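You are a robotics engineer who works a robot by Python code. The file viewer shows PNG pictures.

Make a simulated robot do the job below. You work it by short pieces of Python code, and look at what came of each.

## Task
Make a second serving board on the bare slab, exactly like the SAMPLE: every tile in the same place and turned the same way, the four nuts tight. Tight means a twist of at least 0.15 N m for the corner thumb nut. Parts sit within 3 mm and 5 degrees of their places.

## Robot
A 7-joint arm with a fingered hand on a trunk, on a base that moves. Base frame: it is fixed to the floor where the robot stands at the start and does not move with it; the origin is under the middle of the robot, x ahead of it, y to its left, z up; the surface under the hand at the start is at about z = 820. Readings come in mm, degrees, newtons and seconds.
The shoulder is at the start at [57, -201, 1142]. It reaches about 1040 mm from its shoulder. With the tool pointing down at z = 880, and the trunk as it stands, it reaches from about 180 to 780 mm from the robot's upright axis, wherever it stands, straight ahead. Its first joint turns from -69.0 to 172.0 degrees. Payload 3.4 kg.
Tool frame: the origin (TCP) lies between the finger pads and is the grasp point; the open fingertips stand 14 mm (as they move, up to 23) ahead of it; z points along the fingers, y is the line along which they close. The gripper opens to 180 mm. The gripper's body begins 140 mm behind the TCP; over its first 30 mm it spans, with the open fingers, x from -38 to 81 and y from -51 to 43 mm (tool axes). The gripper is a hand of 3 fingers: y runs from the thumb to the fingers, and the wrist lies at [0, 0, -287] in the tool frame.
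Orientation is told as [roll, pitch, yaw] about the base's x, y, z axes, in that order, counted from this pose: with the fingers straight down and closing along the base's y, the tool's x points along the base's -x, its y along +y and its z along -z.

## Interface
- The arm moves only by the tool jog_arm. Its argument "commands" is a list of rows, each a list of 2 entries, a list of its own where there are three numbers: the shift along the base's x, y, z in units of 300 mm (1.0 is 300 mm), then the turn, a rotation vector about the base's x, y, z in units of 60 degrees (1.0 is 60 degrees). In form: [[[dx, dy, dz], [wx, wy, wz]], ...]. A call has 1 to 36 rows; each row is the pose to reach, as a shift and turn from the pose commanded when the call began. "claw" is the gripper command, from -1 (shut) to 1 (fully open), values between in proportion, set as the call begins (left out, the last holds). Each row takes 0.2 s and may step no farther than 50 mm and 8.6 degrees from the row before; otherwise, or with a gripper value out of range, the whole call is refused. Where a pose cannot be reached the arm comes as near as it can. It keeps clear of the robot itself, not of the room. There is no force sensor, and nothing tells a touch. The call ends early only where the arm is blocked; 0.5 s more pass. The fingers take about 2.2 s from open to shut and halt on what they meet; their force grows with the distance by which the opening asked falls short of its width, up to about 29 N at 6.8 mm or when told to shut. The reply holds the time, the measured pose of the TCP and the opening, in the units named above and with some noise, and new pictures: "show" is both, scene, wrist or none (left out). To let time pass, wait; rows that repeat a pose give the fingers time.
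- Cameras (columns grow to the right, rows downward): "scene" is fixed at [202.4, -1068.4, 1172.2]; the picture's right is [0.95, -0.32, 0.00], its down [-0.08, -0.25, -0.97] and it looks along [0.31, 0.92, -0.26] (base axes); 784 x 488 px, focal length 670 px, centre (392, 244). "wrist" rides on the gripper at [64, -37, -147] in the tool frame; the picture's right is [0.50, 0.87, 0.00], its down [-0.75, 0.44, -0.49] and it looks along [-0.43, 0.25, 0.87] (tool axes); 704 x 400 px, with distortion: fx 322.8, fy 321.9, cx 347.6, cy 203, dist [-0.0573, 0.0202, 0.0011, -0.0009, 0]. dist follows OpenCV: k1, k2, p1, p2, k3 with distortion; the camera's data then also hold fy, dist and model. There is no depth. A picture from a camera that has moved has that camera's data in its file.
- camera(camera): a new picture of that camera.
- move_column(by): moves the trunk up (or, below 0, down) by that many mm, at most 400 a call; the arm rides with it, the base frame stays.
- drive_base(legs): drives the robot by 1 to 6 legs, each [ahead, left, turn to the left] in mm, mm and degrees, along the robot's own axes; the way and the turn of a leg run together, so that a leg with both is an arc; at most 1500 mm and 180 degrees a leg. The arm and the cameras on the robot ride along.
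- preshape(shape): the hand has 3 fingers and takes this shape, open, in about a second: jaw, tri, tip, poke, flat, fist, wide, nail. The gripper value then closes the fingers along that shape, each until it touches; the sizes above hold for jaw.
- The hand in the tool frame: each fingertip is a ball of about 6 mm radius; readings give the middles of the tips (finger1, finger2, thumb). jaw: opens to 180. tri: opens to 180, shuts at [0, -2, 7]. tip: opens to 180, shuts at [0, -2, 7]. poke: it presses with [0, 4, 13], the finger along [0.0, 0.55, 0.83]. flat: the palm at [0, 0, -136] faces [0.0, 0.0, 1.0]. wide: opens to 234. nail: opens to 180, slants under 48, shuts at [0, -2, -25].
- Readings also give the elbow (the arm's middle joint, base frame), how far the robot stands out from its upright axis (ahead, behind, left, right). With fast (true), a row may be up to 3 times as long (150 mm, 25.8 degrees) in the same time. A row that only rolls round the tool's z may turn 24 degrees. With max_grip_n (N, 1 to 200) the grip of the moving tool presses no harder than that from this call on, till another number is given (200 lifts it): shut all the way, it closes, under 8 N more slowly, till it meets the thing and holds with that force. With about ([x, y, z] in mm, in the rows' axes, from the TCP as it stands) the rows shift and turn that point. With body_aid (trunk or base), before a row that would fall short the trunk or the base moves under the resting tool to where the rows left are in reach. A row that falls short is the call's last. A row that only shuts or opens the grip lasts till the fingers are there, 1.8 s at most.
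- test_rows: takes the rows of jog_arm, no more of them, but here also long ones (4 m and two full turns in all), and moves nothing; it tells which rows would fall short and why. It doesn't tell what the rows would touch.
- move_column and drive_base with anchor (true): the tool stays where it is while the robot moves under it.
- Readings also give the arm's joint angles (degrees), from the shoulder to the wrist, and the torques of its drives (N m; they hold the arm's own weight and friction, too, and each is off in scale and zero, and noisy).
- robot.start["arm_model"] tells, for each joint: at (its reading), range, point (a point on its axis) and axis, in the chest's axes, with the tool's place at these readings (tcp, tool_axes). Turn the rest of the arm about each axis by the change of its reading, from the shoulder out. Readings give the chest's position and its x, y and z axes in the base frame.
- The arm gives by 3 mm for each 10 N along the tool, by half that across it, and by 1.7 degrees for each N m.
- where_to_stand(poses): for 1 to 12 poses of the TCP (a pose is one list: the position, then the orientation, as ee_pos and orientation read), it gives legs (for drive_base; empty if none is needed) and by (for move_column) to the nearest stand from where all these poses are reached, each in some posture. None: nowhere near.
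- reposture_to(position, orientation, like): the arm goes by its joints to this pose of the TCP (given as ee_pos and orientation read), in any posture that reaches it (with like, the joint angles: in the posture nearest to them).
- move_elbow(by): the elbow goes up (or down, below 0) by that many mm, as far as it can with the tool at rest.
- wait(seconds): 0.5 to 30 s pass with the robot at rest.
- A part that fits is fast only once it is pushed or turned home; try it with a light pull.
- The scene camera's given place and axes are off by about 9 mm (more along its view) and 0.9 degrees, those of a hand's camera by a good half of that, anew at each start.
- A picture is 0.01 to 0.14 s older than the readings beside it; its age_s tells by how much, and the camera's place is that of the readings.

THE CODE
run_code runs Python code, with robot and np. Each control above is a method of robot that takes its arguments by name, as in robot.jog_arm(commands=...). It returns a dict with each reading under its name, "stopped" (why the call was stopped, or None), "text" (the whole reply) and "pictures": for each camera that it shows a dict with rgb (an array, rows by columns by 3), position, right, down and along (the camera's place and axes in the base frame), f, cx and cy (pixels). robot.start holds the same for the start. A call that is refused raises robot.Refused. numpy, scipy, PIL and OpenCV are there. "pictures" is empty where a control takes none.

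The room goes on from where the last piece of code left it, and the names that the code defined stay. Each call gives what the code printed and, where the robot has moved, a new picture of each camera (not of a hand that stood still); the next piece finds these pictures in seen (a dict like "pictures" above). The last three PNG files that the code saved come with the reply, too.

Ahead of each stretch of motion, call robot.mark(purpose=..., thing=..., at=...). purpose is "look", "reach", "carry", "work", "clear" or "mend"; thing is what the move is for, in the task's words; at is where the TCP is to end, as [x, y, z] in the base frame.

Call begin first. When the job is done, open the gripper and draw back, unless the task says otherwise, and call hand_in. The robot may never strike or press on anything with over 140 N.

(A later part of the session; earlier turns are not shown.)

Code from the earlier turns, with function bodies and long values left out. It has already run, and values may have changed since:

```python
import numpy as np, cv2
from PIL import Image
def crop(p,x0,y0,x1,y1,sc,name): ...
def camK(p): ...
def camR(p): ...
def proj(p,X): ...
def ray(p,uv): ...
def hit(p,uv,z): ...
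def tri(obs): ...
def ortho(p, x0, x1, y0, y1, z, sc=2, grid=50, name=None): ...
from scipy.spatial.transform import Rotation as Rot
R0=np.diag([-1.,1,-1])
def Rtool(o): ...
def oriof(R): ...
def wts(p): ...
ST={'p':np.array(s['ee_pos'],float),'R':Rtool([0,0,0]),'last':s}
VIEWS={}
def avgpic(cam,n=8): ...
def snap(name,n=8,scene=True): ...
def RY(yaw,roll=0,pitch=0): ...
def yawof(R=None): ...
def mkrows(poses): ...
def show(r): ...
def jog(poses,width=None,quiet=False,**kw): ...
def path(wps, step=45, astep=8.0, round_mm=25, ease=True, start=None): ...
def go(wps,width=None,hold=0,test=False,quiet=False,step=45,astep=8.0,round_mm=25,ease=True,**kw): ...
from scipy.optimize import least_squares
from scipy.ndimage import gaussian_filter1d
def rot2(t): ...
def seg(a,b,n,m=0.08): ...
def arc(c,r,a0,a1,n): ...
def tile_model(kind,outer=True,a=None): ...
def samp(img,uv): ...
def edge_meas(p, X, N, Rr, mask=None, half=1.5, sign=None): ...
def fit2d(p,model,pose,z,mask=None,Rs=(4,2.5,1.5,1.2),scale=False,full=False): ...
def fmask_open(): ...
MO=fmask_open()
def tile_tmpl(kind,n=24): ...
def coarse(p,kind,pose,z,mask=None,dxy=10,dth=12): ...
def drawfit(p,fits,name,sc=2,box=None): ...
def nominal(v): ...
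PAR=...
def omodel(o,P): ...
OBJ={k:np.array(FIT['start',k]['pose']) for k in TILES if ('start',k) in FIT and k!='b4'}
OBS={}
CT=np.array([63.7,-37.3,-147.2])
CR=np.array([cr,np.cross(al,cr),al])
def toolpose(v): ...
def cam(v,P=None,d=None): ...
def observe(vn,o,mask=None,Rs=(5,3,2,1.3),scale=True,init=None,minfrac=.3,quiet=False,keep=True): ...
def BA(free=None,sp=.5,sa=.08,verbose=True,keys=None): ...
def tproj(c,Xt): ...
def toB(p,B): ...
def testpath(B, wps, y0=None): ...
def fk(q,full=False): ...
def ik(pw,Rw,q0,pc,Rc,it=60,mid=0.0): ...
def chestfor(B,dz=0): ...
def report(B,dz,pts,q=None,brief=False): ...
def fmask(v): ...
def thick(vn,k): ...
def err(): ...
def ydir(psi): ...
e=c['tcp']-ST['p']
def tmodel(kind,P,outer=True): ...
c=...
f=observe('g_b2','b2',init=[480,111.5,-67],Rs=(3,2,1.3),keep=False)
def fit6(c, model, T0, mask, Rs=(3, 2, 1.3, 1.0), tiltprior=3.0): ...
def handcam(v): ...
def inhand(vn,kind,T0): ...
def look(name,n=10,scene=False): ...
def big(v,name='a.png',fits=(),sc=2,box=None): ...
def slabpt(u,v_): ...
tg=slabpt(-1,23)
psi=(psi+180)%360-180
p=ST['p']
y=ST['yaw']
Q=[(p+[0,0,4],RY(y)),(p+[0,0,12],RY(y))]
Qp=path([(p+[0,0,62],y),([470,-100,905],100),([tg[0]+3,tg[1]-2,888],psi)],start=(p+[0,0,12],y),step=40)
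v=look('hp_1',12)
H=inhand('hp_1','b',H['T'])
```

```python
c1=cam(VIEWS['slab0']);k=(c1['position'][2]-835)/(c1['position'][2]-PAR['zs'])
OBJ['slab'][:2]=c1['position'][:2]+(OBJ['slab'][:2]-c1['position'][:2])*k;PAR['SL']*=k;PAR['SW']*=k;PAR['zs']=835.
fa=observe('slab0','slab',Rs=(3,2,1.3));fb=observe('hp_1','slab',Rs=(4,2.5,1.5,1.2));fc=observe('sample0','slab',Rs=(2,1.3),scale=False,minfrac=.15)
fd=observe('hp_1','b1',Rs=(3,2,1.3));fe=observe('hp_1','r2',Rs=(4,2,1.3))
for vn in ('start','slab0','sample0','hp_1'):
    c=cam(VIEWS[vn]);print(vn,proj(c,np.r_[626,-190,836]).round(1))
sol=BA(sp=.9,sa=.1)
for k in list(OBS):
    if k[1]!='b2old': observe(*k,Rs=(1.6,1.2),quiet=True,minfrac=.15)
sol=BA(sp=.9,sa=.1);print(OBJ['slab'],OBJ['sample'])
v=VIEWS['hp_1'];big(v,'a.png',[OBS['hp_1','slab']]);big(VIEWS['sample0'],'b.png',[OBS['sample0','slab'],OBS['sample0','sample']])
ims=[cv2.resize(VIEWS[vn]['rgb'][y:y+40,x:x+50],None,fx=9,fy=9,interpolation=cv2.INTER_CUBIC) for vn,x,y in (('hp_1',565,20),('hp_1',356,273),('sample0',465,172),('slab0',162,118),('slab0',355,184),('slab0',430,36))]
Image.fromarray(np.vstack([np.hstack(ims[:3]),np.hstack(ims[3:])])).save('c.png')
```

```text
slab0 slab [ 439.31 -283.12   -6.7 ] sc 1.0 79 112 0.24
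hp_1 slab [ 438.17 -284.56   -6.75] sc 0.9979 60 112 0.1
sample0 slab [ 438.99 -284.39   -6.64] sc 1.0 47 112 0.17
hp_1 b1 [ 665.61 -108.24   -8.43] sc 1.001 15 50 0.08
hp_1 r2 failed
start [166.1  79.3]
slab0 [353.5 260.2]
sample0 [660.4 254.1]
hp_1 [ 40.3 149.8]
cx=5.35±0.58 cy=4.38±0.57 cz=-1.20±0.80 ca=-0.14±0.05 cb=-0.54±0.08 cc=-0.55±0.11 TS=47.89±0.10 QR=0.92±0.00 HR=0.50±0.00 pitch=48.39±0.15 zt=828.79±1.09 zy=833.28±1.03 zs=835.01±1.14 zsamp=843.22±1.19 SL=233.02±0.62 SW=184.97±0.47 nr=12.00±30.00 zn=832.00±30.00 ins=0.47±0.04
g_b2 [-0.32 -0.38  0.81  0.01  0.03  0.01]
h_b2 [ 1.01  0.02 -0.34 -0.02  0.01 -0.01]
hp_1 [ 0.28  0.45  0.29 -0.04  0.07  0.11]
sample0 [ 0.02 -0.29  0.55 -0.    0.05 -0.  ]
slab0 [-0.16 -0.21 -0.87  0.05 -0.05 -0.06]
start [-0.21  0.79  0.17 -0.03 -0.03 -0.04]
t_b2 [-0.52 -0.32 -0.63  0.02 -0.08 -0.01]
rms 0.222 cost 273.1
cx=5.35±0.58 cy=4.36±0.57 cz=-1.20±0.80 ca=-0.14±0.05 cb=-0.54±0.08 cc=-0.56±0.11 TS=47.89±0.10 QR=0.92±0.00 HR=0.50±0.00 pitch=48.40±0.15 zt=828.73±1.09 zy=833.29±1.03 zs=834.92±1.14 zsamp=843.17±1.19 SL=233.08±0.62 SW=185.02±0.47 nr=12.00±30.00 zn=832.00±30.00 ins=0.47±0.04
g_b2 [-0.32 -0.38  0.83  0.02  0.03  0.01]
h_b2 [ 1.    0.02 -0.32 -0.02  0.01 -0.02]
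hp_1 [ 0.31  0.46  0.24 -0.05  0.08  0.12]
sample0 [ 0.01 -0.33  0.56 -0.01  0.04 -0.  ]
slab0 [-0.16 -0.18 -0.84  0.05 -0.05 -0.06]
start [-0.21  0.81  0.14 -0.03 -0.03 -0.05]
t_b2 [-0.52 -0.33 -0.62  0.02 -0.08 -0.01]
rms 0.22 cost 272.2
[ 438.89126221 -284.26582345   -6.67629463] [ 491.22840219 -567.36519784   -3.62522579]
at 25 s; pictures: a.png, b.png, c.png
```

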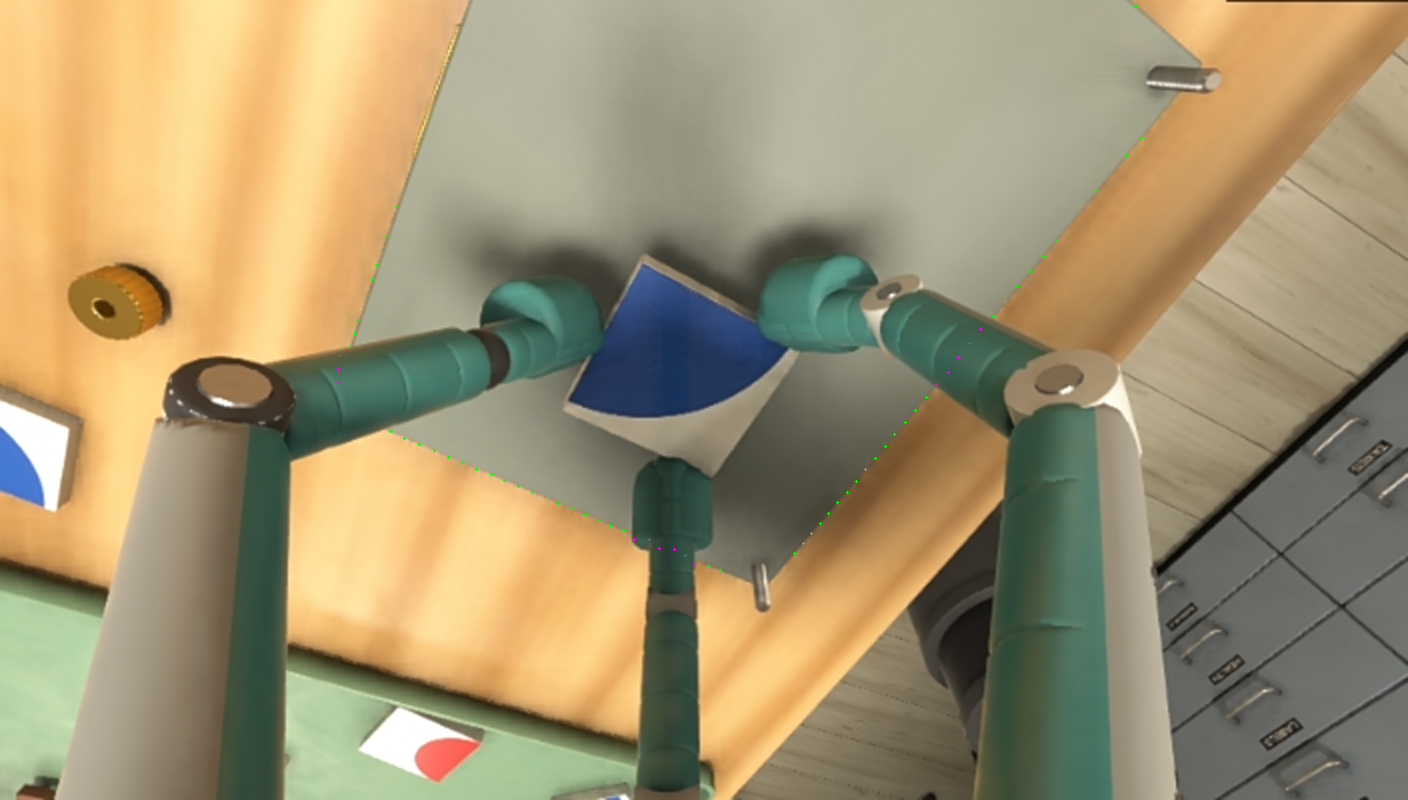

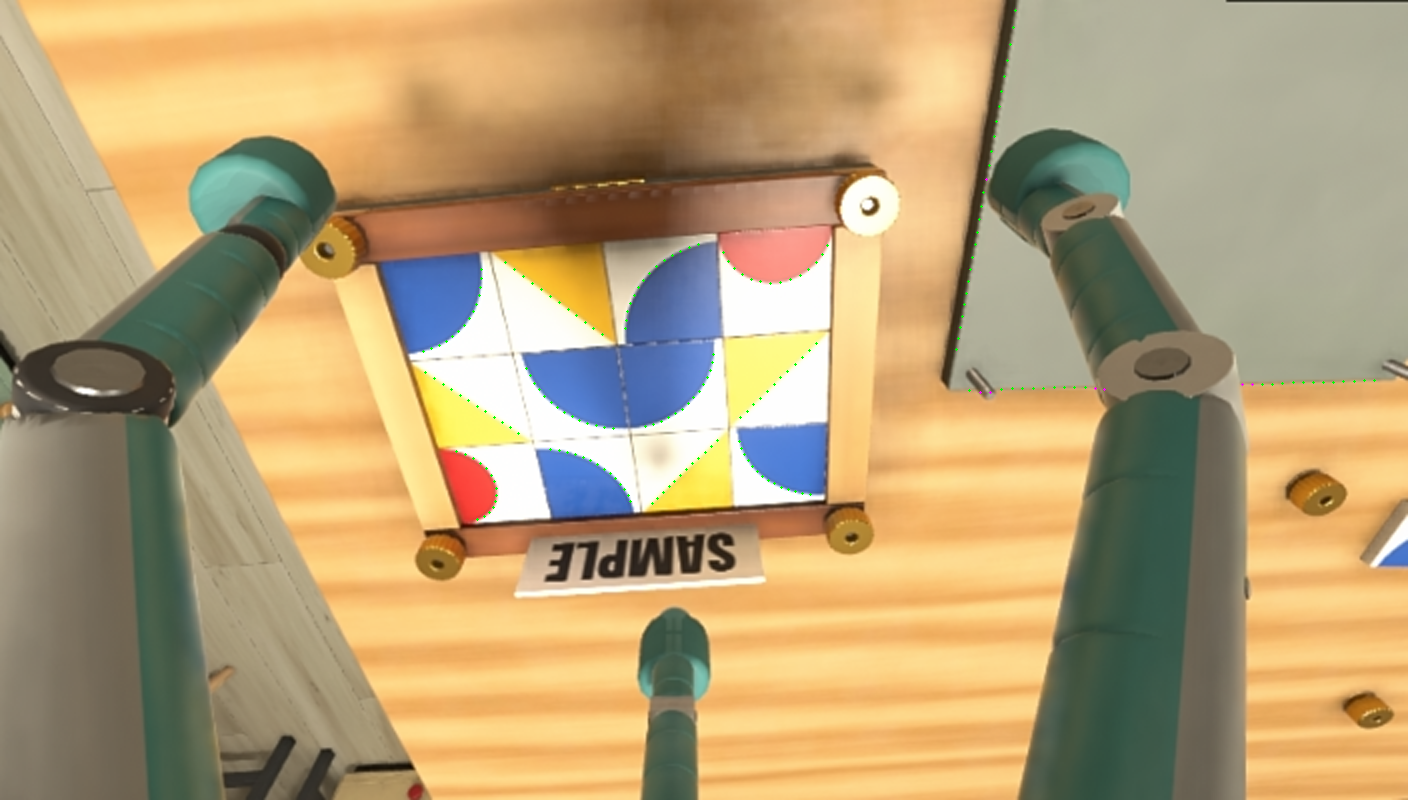

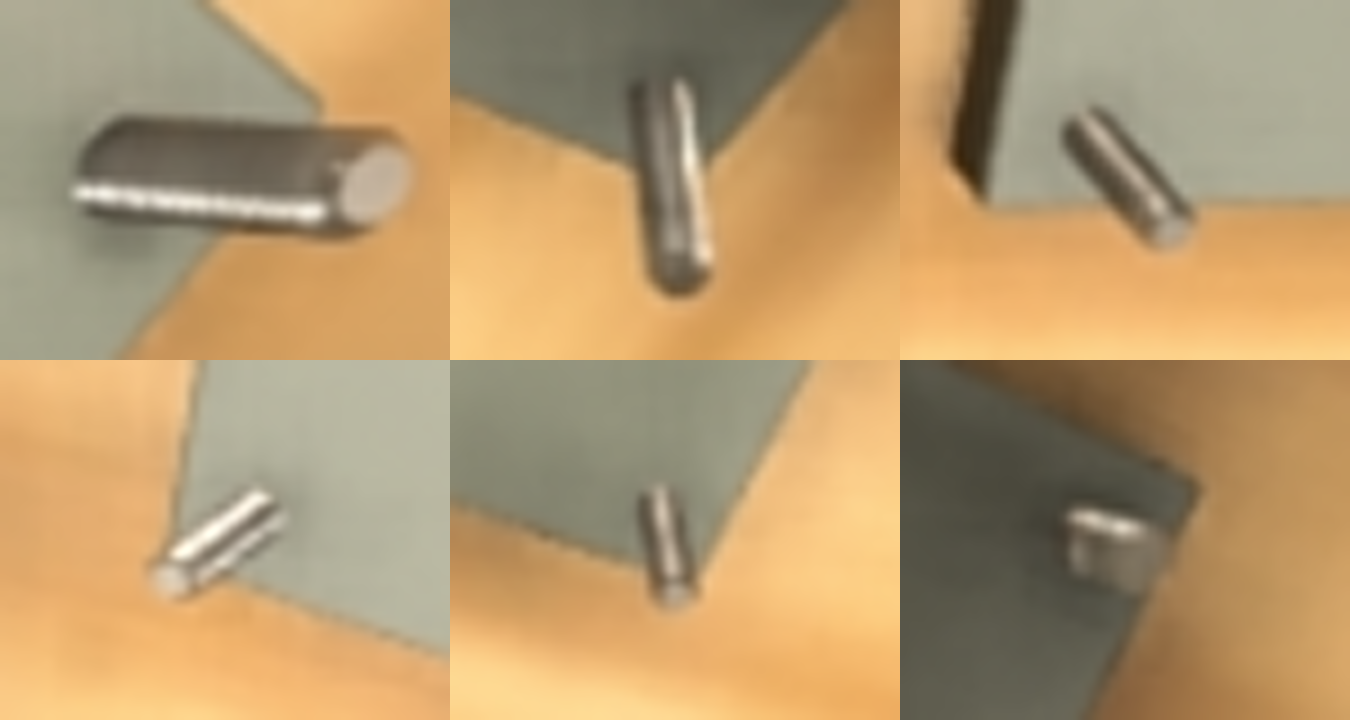

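```python
def toslab(X): return rot2(-OBJ['slab'][2])@(np.asarray(X)[:2]-OBJ['slab'][:2])
C={k:cam(VIEWS[k]) for k in VIEWS}
X,e=tri([(C['sample0'],(494.7,197.1)),(C['slab0'],(180.6,141.9))]);print('FR',toslab(X),X[2],e)
X,e=tri([(C['hp_1'],(381.1,302.7)),(C['slab0'],(456.2,57.9))]);print('NL',toslab(X),X[2],e)
X,e=tri([(C['start'],(181,11.5)),(C['slab0'],(379.7,209.4))]);print('FL',toslab(X),X[2],e)
for z in (858,860,862): print(z,toslab(hit(C['hp_1'],(606.2,40.1),z)),toslab(hit(C['slab0'],(379.7,209.4),z)))
def ortho_obj(c,pose,u0,u1,v0,v1,z,sc,name=None,lines=()):
    us=u1-(np.arange(int((u1-u0)*sc))+.5)/sc;vs=v1-(np.arange(int((v1-v0)*sc))+.5)/sc
    V,U=np.meshgrid(vs,us);XY=np.stack([U,V],-1)@rot2(pose[2]).T+pose[:2]
    im=samp(c['rgb'],proj(c,np.concatenate([XY,np.full(U.shape+(1,),z)],-1))).copy()
    for a,b in lines:
        f=lambda q:(int(round(((v1-q[1])*sc-.5)*16)),int(round(((u1-q[0])*sc-.5)*16)))
        cv2.line(im,f(a),f(b),(255,0,255),1,cv2.LINE_AA,4)
    if name: Image.fromarray(im).save(name)
    return im
def rect(a,b): return [((a,b),(a,-b)),((a,-b),(-a,-b)),((-a,-b),(-a,b)),((-a,b),(a,b))]
_=ortho_obj(C['sample0'],OBJ['sample'],-105,105,-130,130,847,5,'a.png',rect(72.6,96.8)+rect(92.6,116.8))
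```

```text
FR [  83.0979569  -106.66740798] 857.8969346132529 [array([-0. ,  0.1]), array([ 0. , -0.1])]
NL [-82.37677182 106.14080956] 857.7508956715365 [array([-0.,  0.]), array([-0., -0.])]
FL [ 83.13985304 107.15013572] 856.8624744228134 [array([ 0., -0.]), array([-0.,  0.])]
858 [ -83.61003157 -107.01138881] [ 82.51750481 106.78391106]
860 [ -82.25927237 -106.3042997 ] [ 81.52161137 106.11861209]
862 [ -80.90851318 -105.5972106 ] [ 80.52571793 105.45331311]
at 25 s; pictures: a.png
```

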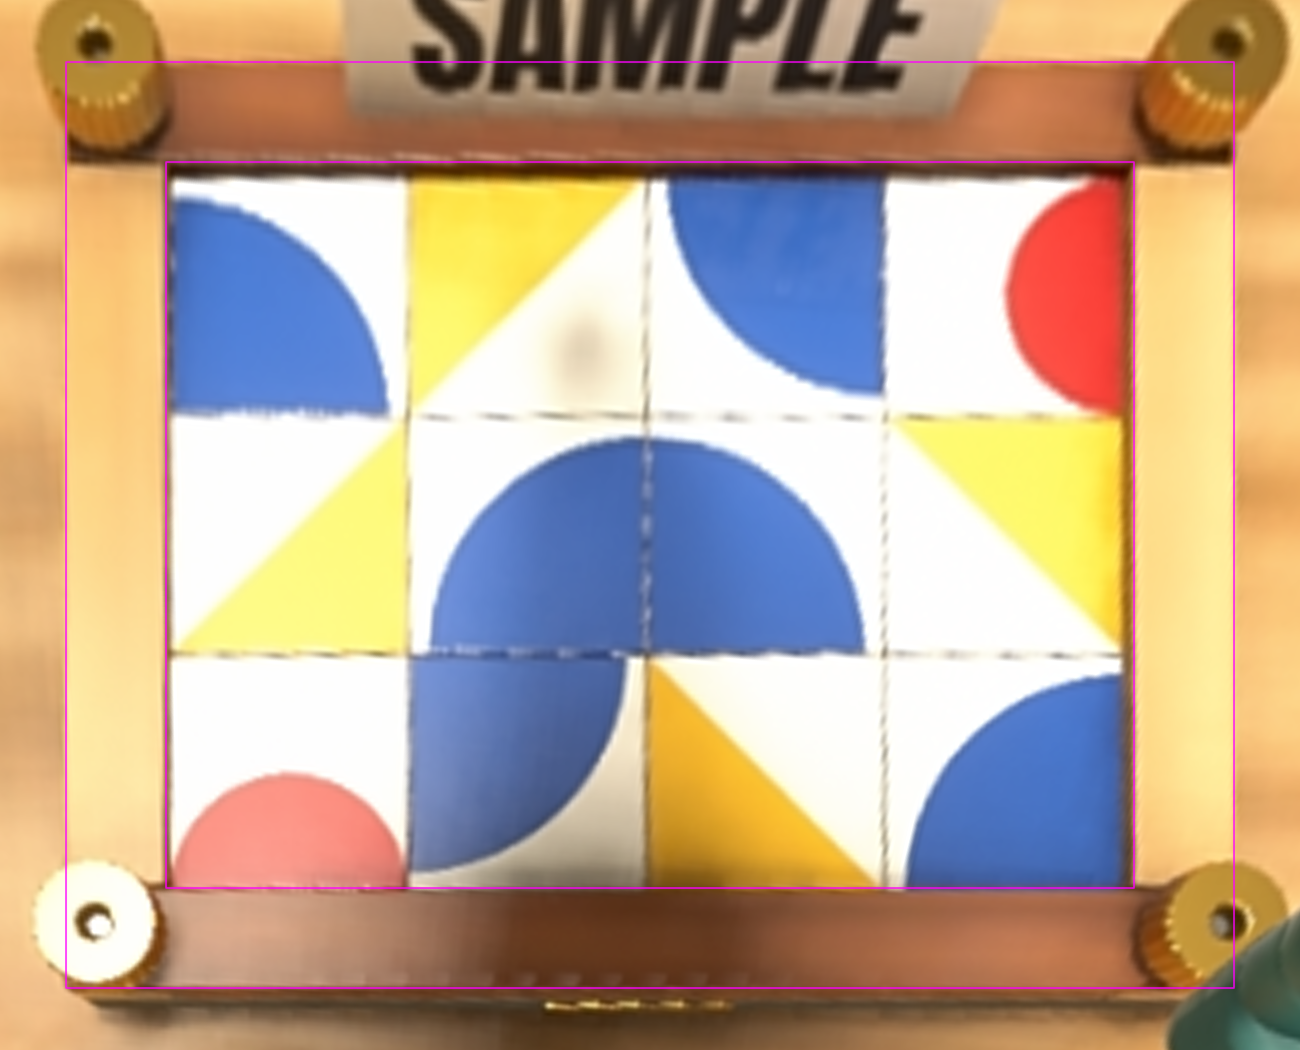

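```python
PAR.update(TS=47.95,SL=233.3,SW=185.1,zs=835.)
ZT={}   # top height of tiles by name, once laid
_om=omodel
def omodel(o,P):
    if o in ZT: return tmodel(o[0],P)+(ZT[o],)
    return _om(o,P)
def localize(vn,objs,sp=1.0,sa=.12,Rs=((3.5,2,1.3),(1.5,1.1)),verbose=True,minfrac=.15):
    v=VIEWS[vn];v.setdefault('d',np.zeros(6))
    for it,R_ in enumerate(Rs):
        F={}
        for o in objs:
            f=observe(vn,o,Rs=R_,scale=False,quiet=True,keep=False,minfrac=minfrac)
            if f is not None: F[o]=f
        if not F: print('no landmarks');return F
        Mo={o:omodel(o,PAR) for o in F};K,dd=camK(v);und={}
        for o,f in F.items():
            n=cv2.undistortPointsIter(f['uv'][f['good']].reshape(-1,1,2),K,dd,None,None,(3,50,1e-9)).reshape(-1,2);und[o]=np.c_[n,np.ones(len(n))]
        def res(d):
            c=cam(v,None,d);out=[]
            for o,f in F.items():
                g=f['good'];M,N,z=Mo[o];zz=z[g] if np.ndim(z) else z
                r=und[o]@np.array([c['right'],c['down'],c['along']]);t=(zz-c['position'][2])/r[:,2];X=c['position'][:2]+r[:,:2]*t[:,None]
                e=(((X-OBJ[o][:2])@rot2(OBJ[o][2])-M[g])*N[g]).sum(1);out.append(e/(t/322)/.25*min(1,np.sqrt((32 if o=='slab' else 16)/len(e))))
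            return np.concatenate(out+[d/np.r_[[sp]*3,[sa]*3]])
        so=least_squares(res,v['d'],loss='soft_l1',f_scale=2.);v['d']=so.x
    if verbose:
        c=cam(v);print(vn,'d',v['d'].round(2),'tcp-cmd',(c['tcp']-v['cmd'][0]).round(2),'ori',oriof(c['Rt']).round(2),{o:f['n'] for o,f in F.items()},'cost',round(so.cost,1))
    return F
def wrap(a): return (a+180)%360-180
def held_world(vn,T):
    c=cam(VIEWS[vn]);RH=c['Rt']@R0
    Rt=RH@Rot.from_euler('xyz',[T[4],T[5],0],degrees=True).as_matrix()@Rot.from_euler('z',T[3],degrees=True).as_matrix()
    return c['tcp']+RH@T[:3],Rt
def rel(X,Rt): return np.r_[toslab(X),X[2]-PAR['zs'],wrap(np.degrees(np.arctan2(Rt[1,0],Rt[0,0]))-OBJ['slab'][2])]
def moveheld(vn,T,Xw,Rw):
    # commanded pose that brings the held thing's frame to Xw,Rw
    c=cam(VIEWS[vn]);X,Rt=held_world(vn,T);dR=Rw@Rt.T
    tcp=Xw+dR@(c['tcp']-X);return ST['p']+tcp-c['tcp'],dR@ST['R']
def Rz(a): return Rot.from_euler('z',a,degrees=True).as_matrix()
def lin(targets,step=12,astep=4.,hold=1,**kw):
    poses=[];p0,Rr=ST['p'],ST['R']
    for p1,R1 in targets:
        rv=Rot.from_matrix(R1@Rr.T).as_rotvec();n=max(1,int(np.ceil(max(np.linalg.norm(p1-p0)/step,np.degrees(np.linalg.norm(rv))/astep))))
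        for t in np.arange(1,n+1)/n: poses.append((p0+(p1-p0)*t,Rot.from_rotvec(rv*t).as_matrix()@Rr))
        p0,Rr=np.array(p1,float),R1
    r=jog(poses+[poses[-1]]*hold,**kw);ST['yaw']+=wrap(yawof()-ST['yaw']);return r
F=localize('hp_1',['slab'])
X,Rt=held_world('hp_1',H['T']);print(rel(X,Rt))
p1,R1=moveheld('hp_1',H['T'],np.r_[slabpt(-1.0,23.2),843.3],Rz(OBJ['slab'][2]-90));R1=RY(oriof(R1)[2]);print(p1,oriof(R1))
r=lin([(p1+[0,0,6],R1),(p1,R1)],step=12)
v=look('pl_1');F=localize('pl_1',['slab']);H=inhand('pl_1','b',H['T']);X,Rt=held_world('pl_1',H['T']);print(rel(X,Rt));big(v,fits=[H]+list(F.values()))
```

```text
hp_1 d [0.22 0.26 0.5  0.02 0.01 0.07] tcp-cmd [-1.04  2.64 -0.22] ori [ 0.1  -0.13 83.24] {'slab': 60} cost 5.9
[ -1.22981518  24.49300114  48.03970816 -90.45507341]
[ 446.00120284 -263.80253652  848.21076091] [ 0.          0.         83.66563217]
t 26.0 ee [445.2, -262.5, 847.6] ori [0.4, 0.0, 83.6] err [-0.8  1.3 -0.6] w 46.8 stop None
   tips [[29.1, 17.1, 7.3], [-27.9, 15.8, 7.3], [-0.1, -25.1, 6.8]] q [100.0, 69.5, -94.0, 138.0, 89.8, -88.7, -105.2] tau [13.02, 1.74, 5.07, 1.2, -0.71, 0.2, -0.01]
pl_1 d [-0.72  2.11  0.4   0.02  0.02 -0.05] tcp-cmd [-1.63  3.3  -0.08] ori [ 0.36 -0.   83.58] {'slab': 52} cost 6.5
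in hand [  -2.08    2.78   -1.88 -180.38   -1.3     1.42] 35 50 0.29
[ -0.09697628  22.14982644  11.25978418 -90.11440234]
at 26 s; pictures: scene, wrist, a.png
```

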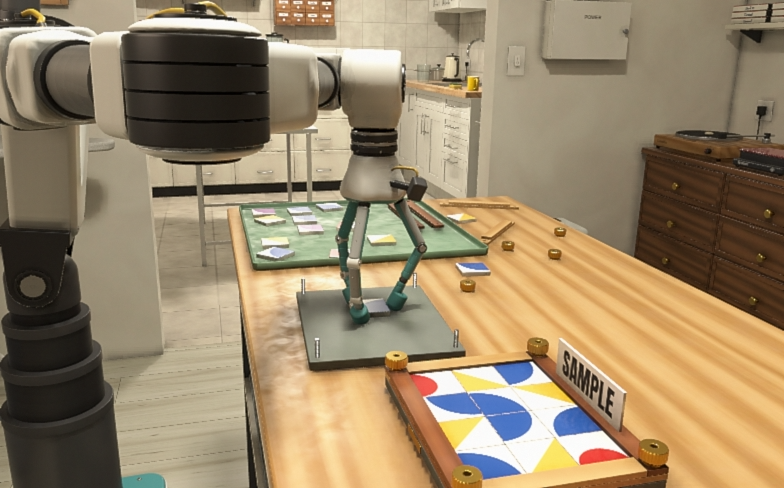

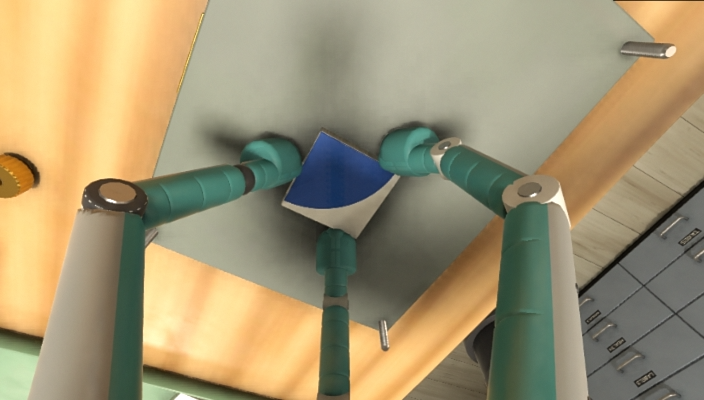

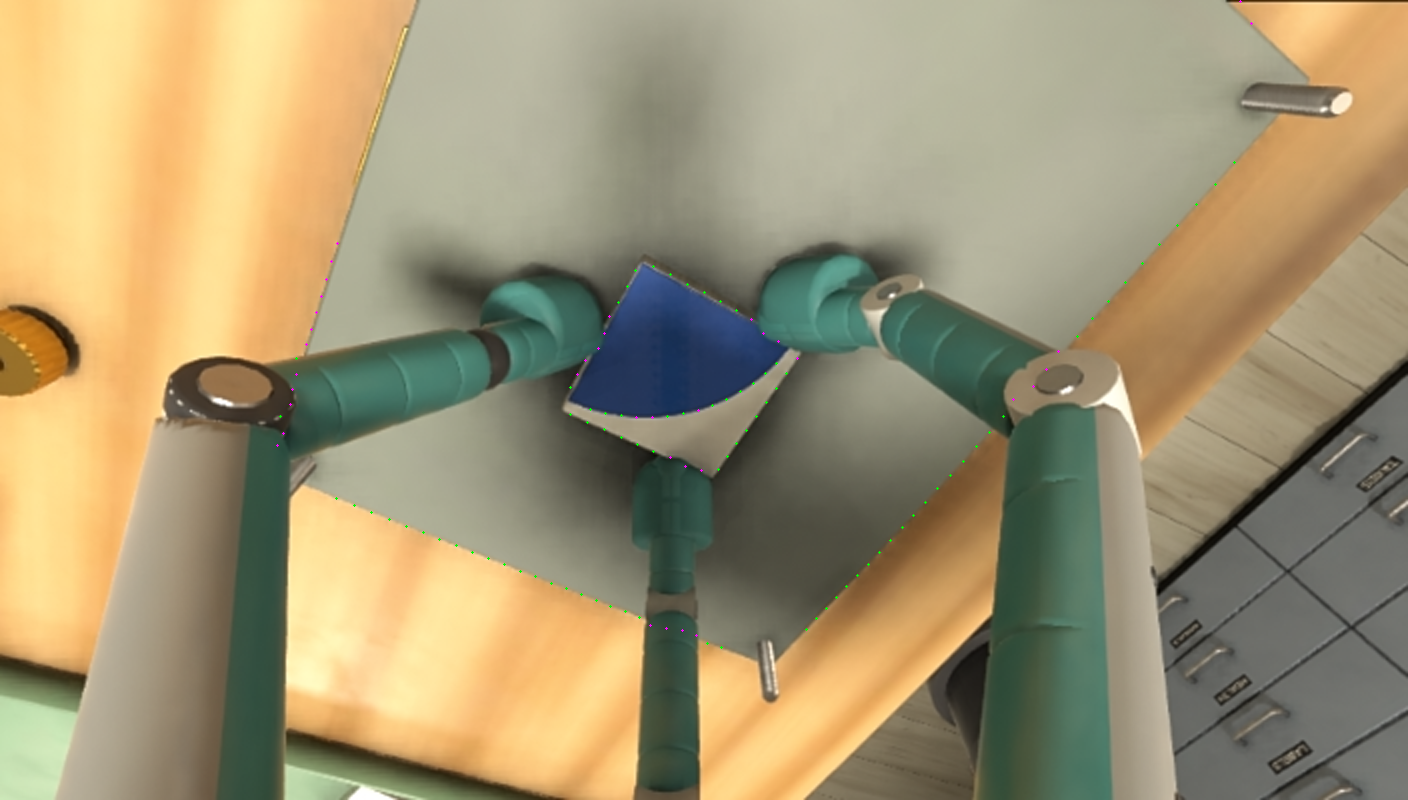

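```python
CH={'b':np.array([-.6,-.4,1.]),'p':np.array([.5,-1,.5]),'y':np.array([.6,.4,-1.]),'r':np.array([1.,-.5,-.5])}
def tedge(kind):
    n=len(tmodel(kind,PAR)[0]);W=np.zeros((n,3));white=np.zeros(n,bool);white[:36]=True
    col=np.r_[np.arange(9),np.arange(36,n)] if kind=='r' else np.r_[np.arange(18),np.arange(36,n)]
    W[col]=CH[kind];white[col]=False
    if kind=='y': W[36:]*=-1
    return W,white
def tmodel(kind,P,outer=True):
    a=P['TS']/2;b=a-P['ins'];E=[]
    if outer: E+=[seg((a,-a),(a,a),9),seg((a,a),(-a,a),9),seg((-a,a),(-a,-a),9),seg((-a,-a),(a,-a),9)]
    if outer and kind in 'bpy': E[0]=seg((b,-a+4),(b,a),9);E[1]=seg((a,b),(-a+4,b),9)
    if outer and kind=='r': E[0]=seg((b,-a),(b,a),9)
    if kind in 'bp': E.append(arc((a,a),2*a*P['QR'],190,260,14))
    if kind=='y': E.append(seg((a,-a),(-a,a),12,.12))
    if kind=='r': E.append(arc((a,0),2*a*P['HR'],112,248,14))
    return np.vstack([e[0] for e in E]),np.vstack([e[1] for e in E])
EK={'W':None,'white':None,'use':None}
def edge_meas(p,X,N,Rr,mask=None,half=1.5):
    t=np.linspace(-Rr-1.5,Rr+1.5,int((2*Rr+3)/0.1)+1);dt=t[1]-t[0]
    T=np.cross(N,[0,0,1.]);T/=np.maximum(np.linalg.norm(T,axis=1,keepdims=True),1e-9)
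    img=p['rgb'].astype(np.float32);acc=0
    for k in np.linspace(-half,half,7):
        acc=acc+samp(img,proj(p,X[:,None]+k*T[:,None]+t[None,:,None]*N[:,None]))
    acc=gaussian_filter1d(acc/7,0.25/dt,axis=1,mode='nearest')
    G=np.gradient(acc,dt,axis=1);g=np.linalg.norm(G,axis=2);use=np.ones(len(X),bool)
    if EK['W'] is not None:
        W=EK['W'];has=abs(W).sum(1)>0;g=np.where(has[:,None],np.maximum(0,-(G*W[:,None]).sum(2)),g)
    if EK['white'] is not None:
        dv=p['position']-X;use&=~(EK['white']&((dv*N).sum(1)/abs(dv[:,2])>.02))
    if EK['use'] is not None: use&=EK['use']
    gw=g*np.exp(-.5*(t/Rr)**2)*(abs(t)<=Rr)
    i=gw.argmax(1);off=np.zeros(len(X));st=np.zeros(len(X))
    for k in range(len(X)):
        j=i[k]
        while 0<j<len(t)-1 and max(g[k,j-1],g[k,j+1])>g[k,j]: j+=1 if g[k,j+1]>g[k,j-1] else -1
        th=.5*g[k,j];a=b=j
        while a>0 and g[k,a-1]>th: a-=1
        while b<len(t)-1 and g[k,b+1]>th: b+=1
        w=g[k,a:b+1]-th;off[k]=(w*t[a:b+1]).sum()/(w.sum()+1e-9);st[k]=g[k,j]
    uv=proj(p,X+off[:,None]*N);H_,Wd=p['rgb'].shape[:2]
    ok=use&(uv[:,0]>2)&(uv[:,0]<Wd-3)&(uv[:,1]>3)&(uv[:,1]<H_-3)&(st>4)&(abs(off)<Rr+.5)
    if mask is not None:
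        ui=np.clip(uv.round().astype(int),0,[Wd-1,H_-1]);ok&=~mask[ui[:,1],ui[:,0]]
    return off,ok,uv,st
class edges:
    def __init__(s_,W=None,white=None,use=None): s_.a=dict(W=W,white=white,use=use)
    def __enter__(s_): EK.update(s_.a)
    def __exit__(s_,*a): EK.update(W=None,white=None,use=None)
def istile(o): return o[0] in 'bpyr' and o[1].isdigit()
def free_edges(o):
    # drop outer edge points that touch a laid neighbour, unless they are colour borders against another colour
    M,N=tmodel(o[0],PAR);X=(M+4*N)@rot2(OBJ[o][2]).T+OBJ[o][:2];use=np.ones(len(M),bool)
    for k in ZT:
        if k==o: continue
        L=(X-OBJ[k][:2])@rot2(OBJ[k][2]);ins=(abs(L)<24.5).all(1);ins[36:]=False
        a=24;c={'b':np.hypot(L[:,0]-a,L[:,1]-a)<47,'y':L.sum(1)>-3,'r':np.hypot(L[:,0]-a,L[:,1])<27}[k[0]]
        use&=~(ins&(tedge(o[0])[1]|c))
    return use
def observe(vn,o,mask=None,Rs=(5,3,2,1.3),scale=True,init=None,minfrac=.25,quiet=False,keep=True):
    p=cam(VIEWS[vn]);M,N,z=omodel(o,PAR);e=edges()
    if istile(o): e=edges(*tedge(o[0]),free_edges(o) if o in ZT else None)
    if o=='slab':
        W=np.tile([-1.,0,1.],(len(M),1));e=edges(W,np.ones(len(M),bool))
    with e: f=fit2d(p,(M,N),OBJ[o] if init is None else init,z,VIEWS[vn].get('mask',MO) if mask is None else mask,Rs=Rs,scale=scale)
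    if f is None or f['n']<minfrac*f['N']:
        if not quiet: print(vn,o,'failed')
        if keep: OBS.pop((vn,o),None)
        return None
    if not quiet: print(vn,o,np.round(f['pose'],2),'sc',round(f['scale'],4),f['n'],f['N'],round(f['rms'],2))
    if keep: OBS[vn,o]=f
    return f
def inhand(vn,kind,T0,tilt=1.5):
    v=VIEWS[vn]
    with edges(*tedge(kind)): f=fit6(handcam(v),tmodel(kind,PAR),T0,v['mask'],tiltprior=tilt)
    print('in hand',np.round(f['T'],2),f['n'],f['N'],round(f['rms'],2));return f
for k in list(OBS): observe(*k,Rs=(1.6,1.2),quiet=True,minfrac=.15)
observe('pl_1','slab',Rs=(1.6,1.2))
sol=BA(sp=.9,sa=.1);print(OBJ['slab'])
for vn in ('g_b2','hp_1','pl_1'): H=inhand(vn,'b',[-.3,4,-4.7,-180,0,0])
X,Rt=held_world('pl_1',H['T']);print(rel(X,Rt));big(v,fits=[H],sc=5,box=(230,100,450,270))
```

```text
pl_1 slab [ 438.16 -283.38   -6.77] sc 0.9926 59 112 0.07
cx=5.43±0.56 cy=3.62±0.51 cz=-1.20±0.80 ca=-0.01±0.05 cb=-0.58±0.07 cc=-0.52±0.10 TS=47.69±0.10 QR=0.92±0.00 HR=0.50±0.00 pitch=48.53±0.19 zt=828.80±1.04 zy=833.56±1.01 zs=834.08±1.18 zsamp=842.17±1.47 SL=233.60±0.70 SW=185.52±0.54 nr=12.00±30.00 zn=832.00±30.00 ins=0.19±0.04
g_b2 [-0.35 -0.33  0.92  0.01  0.01  0.02]
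h_b2 [ 1.14 -0.03 -0.16  0.01  0.05 -0.01]
hp_1 [ 0.25 -0.11 -0.29  0.09 -0.01  0.09]
pl_1 [ 0.05  0.54  0.78  0.02 -0.03  0.01]
sample0 [ 0.05 -0.6  -0.14  0.02  0.04 -0.03]
slab0 [-0.22  0.24 -0.9   0.05  0.04 -0.08]
start [-0.23  0.57  0.36  0.08  0.05 -0.02]
t_b2 [-0.54 -0.27 -0.51  0.02 -0.12  0.01]
rms 0.122 cost 95.5
[ 439.22702159 -284.16492739   -6.58941885]
in hand [   0.42    2.34   -5.34 -180.04   -0.21    0.21] 40 50 0.1
in hand [ 2.500e-01  3.680e+00 -5.680e+00 -1.799e+02 -7.700e-01 -7.000e-02] 41 50 0.13
in hand [ 2.4000e-01  3.6400e+00 -5.5800e+00 -1.7988e+02 -5.9000e-01  2.0000e-02] 40 50 0.11
[ -0.32884177  22.86298934   8.873093   -89.66258333]
at 26 s; pictures: a.png
```

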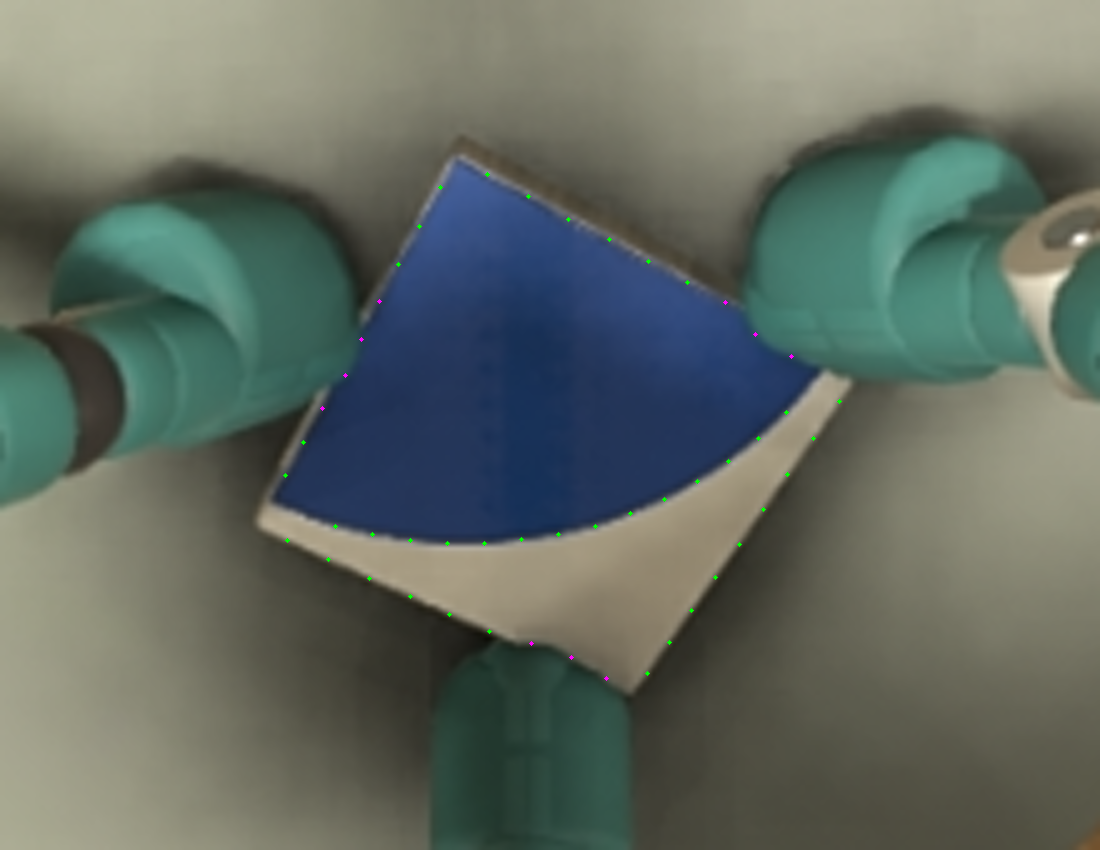

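```python
p1,R1=moveheld('pl_1',H['T'],np.r_[slabpt(-0.9,23.0),PAR['zs']+7.8],Rz(OBJ['slab'][2]-90));R1=RY(oriof(R1)[2])
r=lin([(p1,R1)],hold=0)
v=look('pl_1b');F=localize('pl_1b',['slab']);H=inhand('pl_1b','b',H['T']);X,Rt=held_world('pl_1b',H['T']);print(rel(X,Rt))
robot.mark(purpose='clear',thing='blue tile',at=[float(x) for x in ST['p']+[0,0,50]])
r=jog([(ST['p'],ST['R'])],width=64)
v=look('rl_1');F=localize('rl_1',['slab'])
ZT['b2']=PAR['zs']+8;OBJ['b2']=np.r_[X[:2],OBJ['slab'][2]-90]
f=observe('rl_1','b2',Rs=(3,2,1.2));f=observe('rl_1','b2',Rs=(2,1.2),scale=False);print(toslab(f['pose']),f['pose'][2]-OBJ['slab'][2]);OBJ['b2']=f['pose']
```

```text
t 26.4 ee [445.1, -262.4, 847.4] ori [0.3, -0.1, 83.6] err [-0.4  1.2  0.3] w 46.8 stop None
   tips [[29.1, 17.1, 7.3], [-26.9, 15.4, 6.7], [-0.1, -25.1, 6.8]] q [100.0, 69.6, -94.0, 138.0, 89.7, -88.6, -105.2] tau [12.41, 0.61, 4.7, 1.36, -0.54, 0.31, 0.08]
pl_1b d [-0.4   1.26  0.04  0.02 -0.01  0.01] tcp-cmd [-0.86  2.39  0.45] ori [ 0.27 -0.09 83.63] {'slab': 50} cost 6.0
in hand [ 2.0000e-01  3.6700e+00 -5.5300e+00 -1.7983e+02 -5.5000e-01 -4.0000e-02] 40 50 0.11
[ -0.97039007  23.59123534   7.98359105 -89.61555404]
t 28.1 ee [444.4, -261.0, 848.8] ori [0.4, 0.3, 83.7] err [-1.1  2.6  1.7] w 66.6 stop None
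   tips [[36.4, 21.0, 7.0], [-33.8, 20.2, 7.2], [-0.7, -37.7, 6.6]] q [100.0, 69.4, -94.0, 138.0, 89.8, -88.8, -105.1] tau [13.05, -0.54, 4.75, 0.97, -0.61, 0.49, 0.04]
rl_1 d [-0.35 -0.69 -0.47  0.06 -0.01 -0.  ] tcp-cmd [-1.57  1.87  0.99] ori [ 0.4   0.15 83.64] {'slab': 58} cost 4.5
rl_1 b2 [ 440.98 -260.83  -96.08] sc 1.0048 50 50 0.1
rl_1 b2 [ 440.96 -260.8   -96.08] sc 1.0 50 50 0.14
[-0.95739428 23.40920889] -89.4916237061766
at 28 s; pictures: scene, wrist
```

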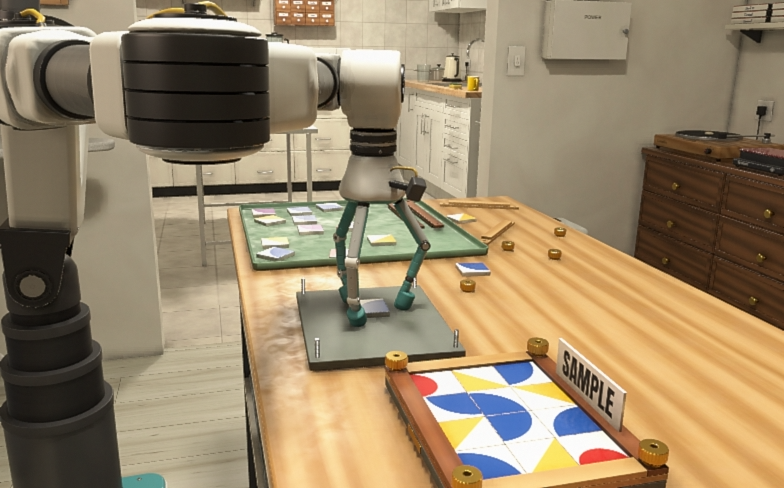

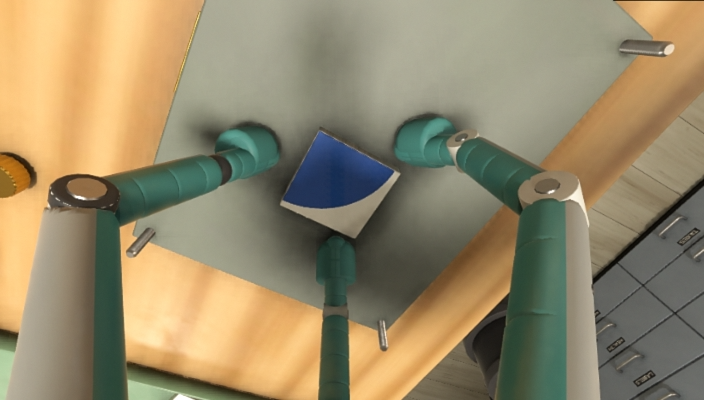

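```python
LOOSE=['b1','r1','y1','r2','p1','b3','b5','p2','y2','y3','b6','b4','y4']
for k in [k for k in OBS if k[1]=='b2']: OBS.pop(k)
ERR={'tray':np.array([-.7,1.7,1.3]),'slab':np.array([-1.2,2.3,.3])}
NAME={'b':'blue tile','y':'yellow tile','r':'red tile'}
def fl(x): return [round(float(a),1) for a in x]
def visible(vn,objs):
    c=cam(VIEWS[vn]);out=[]
    for o in objs:
        z=omodel(o,PAR)[2];X=np.r_[OBJ[o][:2],np.mean(z)];u=proj(c,X)
        if (X-c['position'])@c['along']>60 and np.linalg.norm(X-c['position'])<520 and -20<u[0]<724 and -20<u[1]<420: out.append(o)
    return out
def reach_tile(k,psi,via=(),zc=887,off=3.,w=68,test=False):
    top=PAR['zt'] if k in('b1','y3') else PAR['zy']
    tg=np.r_[OBJ[k][:2]-off*ydir(psi),top+4.9]-ERR['tray'];p=ST['p'];y=ST['yaw']
    pts=[np.r_[p[:2],zc]]+[np.r_[q,zc] for q in via]+[np.r_[tg[:2],zc-8]]
    Ls=np.r_[0,np.cumsum([np.linalg.norm(pts[i+1]-pts[i]) for i in range(len(pts)-1)])]
    wps=[(p+[0,0,14],y)]+[(q,y+(psi-y)*l/Ls[-1]) for q,l in zip(pts,Ls)]+[(tg+[0,0,14],psi)]
    Q=path(wps,round_mm=22);Q=np.vstack([np.r_[p+[0,0,5],y],Q,np.r_[tg+[0,0,5],psi],np.r_[tg,psi],np.r_[tg,psi]])
    return runQ(Q,w,test,('reach',NAME[k[0]],tg))
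def runQ(Q,w=None,test=False,mk=None,Rend=None,**kw):
    poses=[(q[:3],RY(q[3])) for q in Q]
    idx=np.unique(np.linspace(0,len(Q)-1,min(36,len(Q))).round().astype(int))
    t=robot.test_rows(commands=mkrows([poses[i] for i in idx]))['text'].split('\n')[0]
    if test or not t.startswith('every'): print(len(Q),t);return None
    if mk: robot.mark(purpose=mk[0],thing=mk[1],at=fl(mk[2]))
    n=int(np.ceil(len(Q)/36));sz=int(np.ceil(len(Q)/n))
    for i in range(0,len(Q),sz):
        r=jog(poses[i:i+sz],w if i==0 else None,quiet=i+sz<len(Q),**kw)
        if r['stopped']: ST['yaw']+=wrap(r['orientation'][2]-ST['yaw']);return r
        ST['yaw']=Q[i:i+sz][-1][3]
    return r
def check_pick(k,vn=None):
    vn=vn or 'pk_'+k;v=look(vn,8);F=localize(vn,visible(vn,LOOSE),minfrac=.3);c=cam(v)
    th=wrap(OBJ[k][2]-ST['yaw']);X=(c['Rt']@R0).T@(np.r_[OBJ[k][:2],omodel(k,PAR)[2]]-c['tcp'])
    f=inhand(vn,k[0],np.r_[X,th,0,0],tilt=.3);return f
r=reach_tile('b6',OBJ['b6'][2],via=[(440,-80)])
H=check_pick('b6')
```

```text
t 33.0 ee [359.3, 50.8, 837.7] ori [-0.3, 0.0, -48.4] err [-1.7  2.8  0.5] w 68.0 stop None
   tips [[35.5, 19.8, 6.9], [-34.8, 19.8, 7.0], [-0.2, -40.1, 7.2]] q [104.0, 20.2, -98.3, 137.3, 90.3, -81.4, 75.0] tau [18.62, 2.62, 5.15, 1.36, -0.68, 0.29, 0.04]
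pk_b6 d [0.58 0.28 1.55 0.04 0.13 0.  ] tcp-cmd [-1.06  2.92  2.16] ori [ -0.35   0.16 -48.45] {'r1': 39, 'y1': 28, 'r2': 33, 'p1': 26, 'y2': 19, 'b6': 32} cost 43.9
in hand [ 0.92  2.4  -5.06 -0.1   0.1  -0.07] 32 50 0.05
at 33 s; pictures: scene, wrist
```

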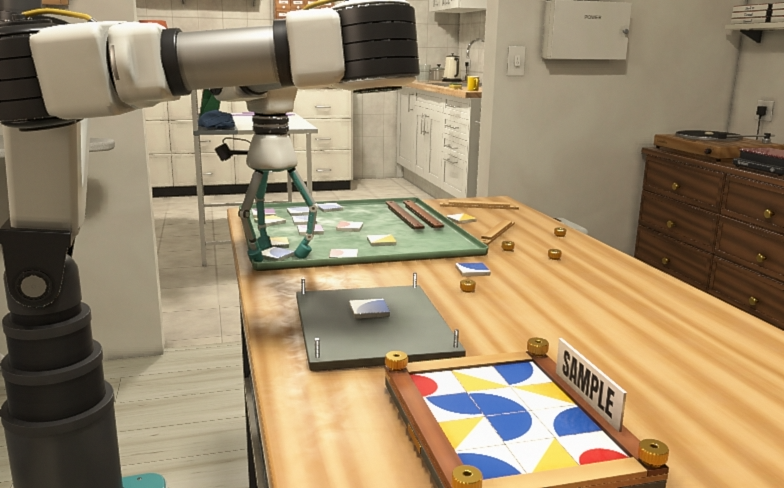

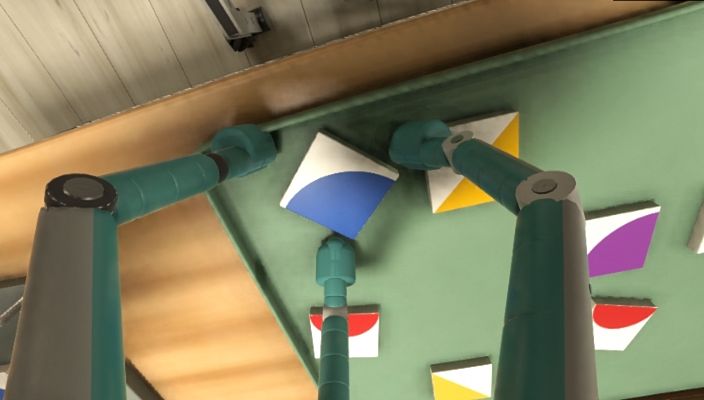

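```python
def grip(vn,kind,T0,N=5):
    r=jog([(ST['p'],ST['R'])],width=0,max_grip_n=N);v=look(vn,8);return inhand(vn,kind,T0,tilt=.5)
def carry_tile(k,T,uv,th,psi_hint,via=(),h=11.,zc=889,dy=1.3,test=False):
    psi=OBJ['slab'][2]+th-T[3];psi=psi_hint+wrap(psi-psi_hint)
    tg=np.r_[slabpt(*uv)-rot2(psi)@(T[:2]+[0,dy]),PAR['zs']+8+h-T[2]]-ERR['slab'];p=ST['p'];y=ST['yaw']
    pts=[np.r_[p[:2],zc-5]]+[np.r_[q,zc] for q in via]+[np.r_[tg[:2],zc]]
    Ls=np.r_[0,np.cumsum([np.linalg.norm(pts[i+1]-pts[i]) for i in range(len(pts)-1)])]
    wps=[(q,y+(psi-y)*l/Ls[-1]) for q,l in zip(pts,Ls)]+[(tg+[0,0,5],psi)]
    Q=path(wps,round_mm=20,step=40,start=(p+[0,0,12],y));Q=np.vstack([np.r_[p+[0,0,4],y],np.r_[p+[0,0,12],y],Q,np.r_[tg,psi],np.r_[tg,psi]])
    return runQ(Q,None,test,('carry',NAME[k[0]],tg-[0,0,h]))
def laid(): return [k for k in ZT]
def check_held(k,vn,T):
    v=look(vn,10);F=localize(vn,['slab']+visible(vn,laid()));H=inhand(vn,k[0],T);X,Rt=held_world(vn,H['T'])
    print('held at',rel(X,Rt).round(2),'tilt',np.degrees(Rt[:2,2]).round(2));big(v,fits=[H]+list(F.values()));return H
H=grip('g_b6','b',H['T']);LOOSE.remove('b6')
r=carry_tile('b6',H['T'],(-1,-26.7),0,-7,via=[(440,-80)])
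H=check_held('b6','hp_2',H['T'])
```

```text
t 34.7 ee [359.2, 50.8, 837.9] ori [-0.2, 0.0, -48.4] err [-1.8  2.8  0.7] w 39.5 stop None
   tips [[30.6, 17.3, 7.5], [-29.8, 16.8, 8.0], [-0.5, -18.2, 7.0]] q [104.0, 20.2, -98.3, 137.4, 90.3, -81.4, 75.0] tau [18.74, 0.92, 5.33, 0.37, -0.63, 0.21, 0.03]
Traceback (most recent call last):
  File "code32", line 16, in <module>
    H=grip('g_b6','b',H['T']);LOOSE.remove('b6')
  File "code32", line 3, in grip
    r=jog([(ST['p'],ST['R'])],width=0,max_grip_n=N);v=look(vn,8);return inhand(vn,kind,T0,tilt=.5)
                                                                        ~~~~~~^^^^^^^^^^^^^^^^^^^^
  File "code29", line 76, in inhand
    print('in hand',np.round(f['T'],2),f['n'],f['N'],round(f['rms'],2));return f
                             ~^^^^^
TypeError: 'NoneType' object is not subscriptable
at 35 s; pictures: scene, wrist
```

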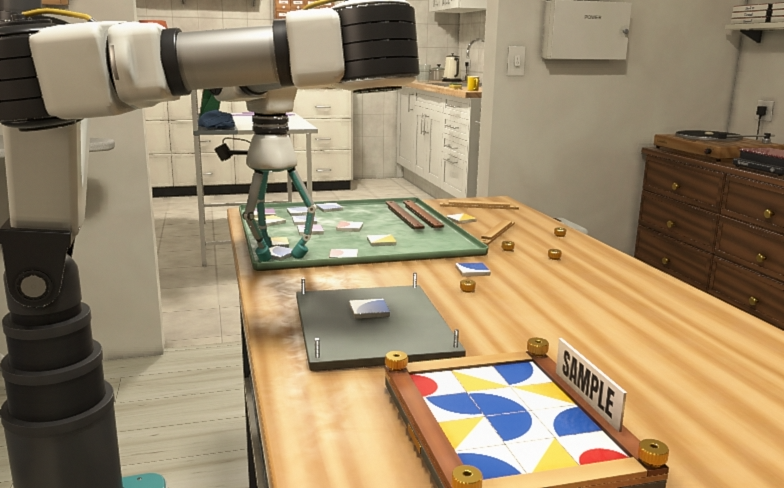

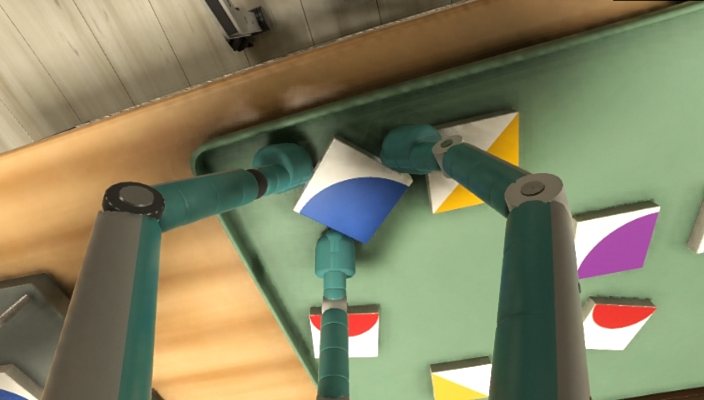

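```python
def inhand(vn,kind,T0,tilt=1.5,search=True):
    v=VIEWS[vn];best=None
    for dy,dth in ([(0,0),(4,0),(8,0),(-4,0),(0,5),(0,-5),(6,5),(6,-5)] if search else [(0,0)]):
        T=np.array(T0,float);T[1]+=dy;T[3]+=dth
        with edges(*tedge(kind)): f=fit6(handcam(v),tmodel(kind,PAR),T,v['mask'],tiltprior=tilt)
        if f is not None and (best is None or f['n']>best['n']): best=f
        if best is not None and best['n']>=30 and best['rms']<.17: break
    f=best;print('in hand',np.round(f['T'],2).tolist(),f['n'],f['N'],round(f['rms'],2));return f
v=look('g_b6b',8)
H1=inhand('g_b6','b',[0,10,-5,0,0,0]);H=inhand('g_b6b','b',[0,10,-5,0,0,0])
big(v,'a.png',[H],5,(230,100,460,290))
print(ST['last']['text'])
```

```text
in hand [0.15, 10.56, -5.15, 0.01, 0.12, -0.03] 28 50 0.03
in hand [0.15, 10.56, -5.15, 0.01, 0.13, -0.02] 28 50 0.03
t: 34.7
ee_pos: [359.2, 50.8, 837.9]
orientation: [-0.2, 0.0, -48.4]
width: 39.5
shape: jaw
fingertips: [[30.6, 17.3, 7.5], [-29.8, 16.8, 8.0], [-0.5, -18.2, 7.0]]
joint angles: [104.0, 20.2, -98.3, 137.4, 90.3, -81.4, 75.0]
joint torques: [18.74, 0.92, 5.33, 0.37, -0.63, 0.21, 0.03]
elbow: [427.2, -305.6, 1182.5]
joints allow a turn about the tool's z of: [90.0, -240.0]
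trunk travel left (down, up): [-250.0, 292.0]
robot x, y, heading: [-0.4, 0.1, -0.2]
stands out: [503.0, 255.0, 238.0, 382.0]
chest position: [41.4, -3.2, 1142.9]
chest axes: [[0.9919, 0.0003, -0.1272], [0.0, 1.0, 0.0026], [0.1272, -0.0025, 0.9919]]
at 35 s; pictures: a.png
```

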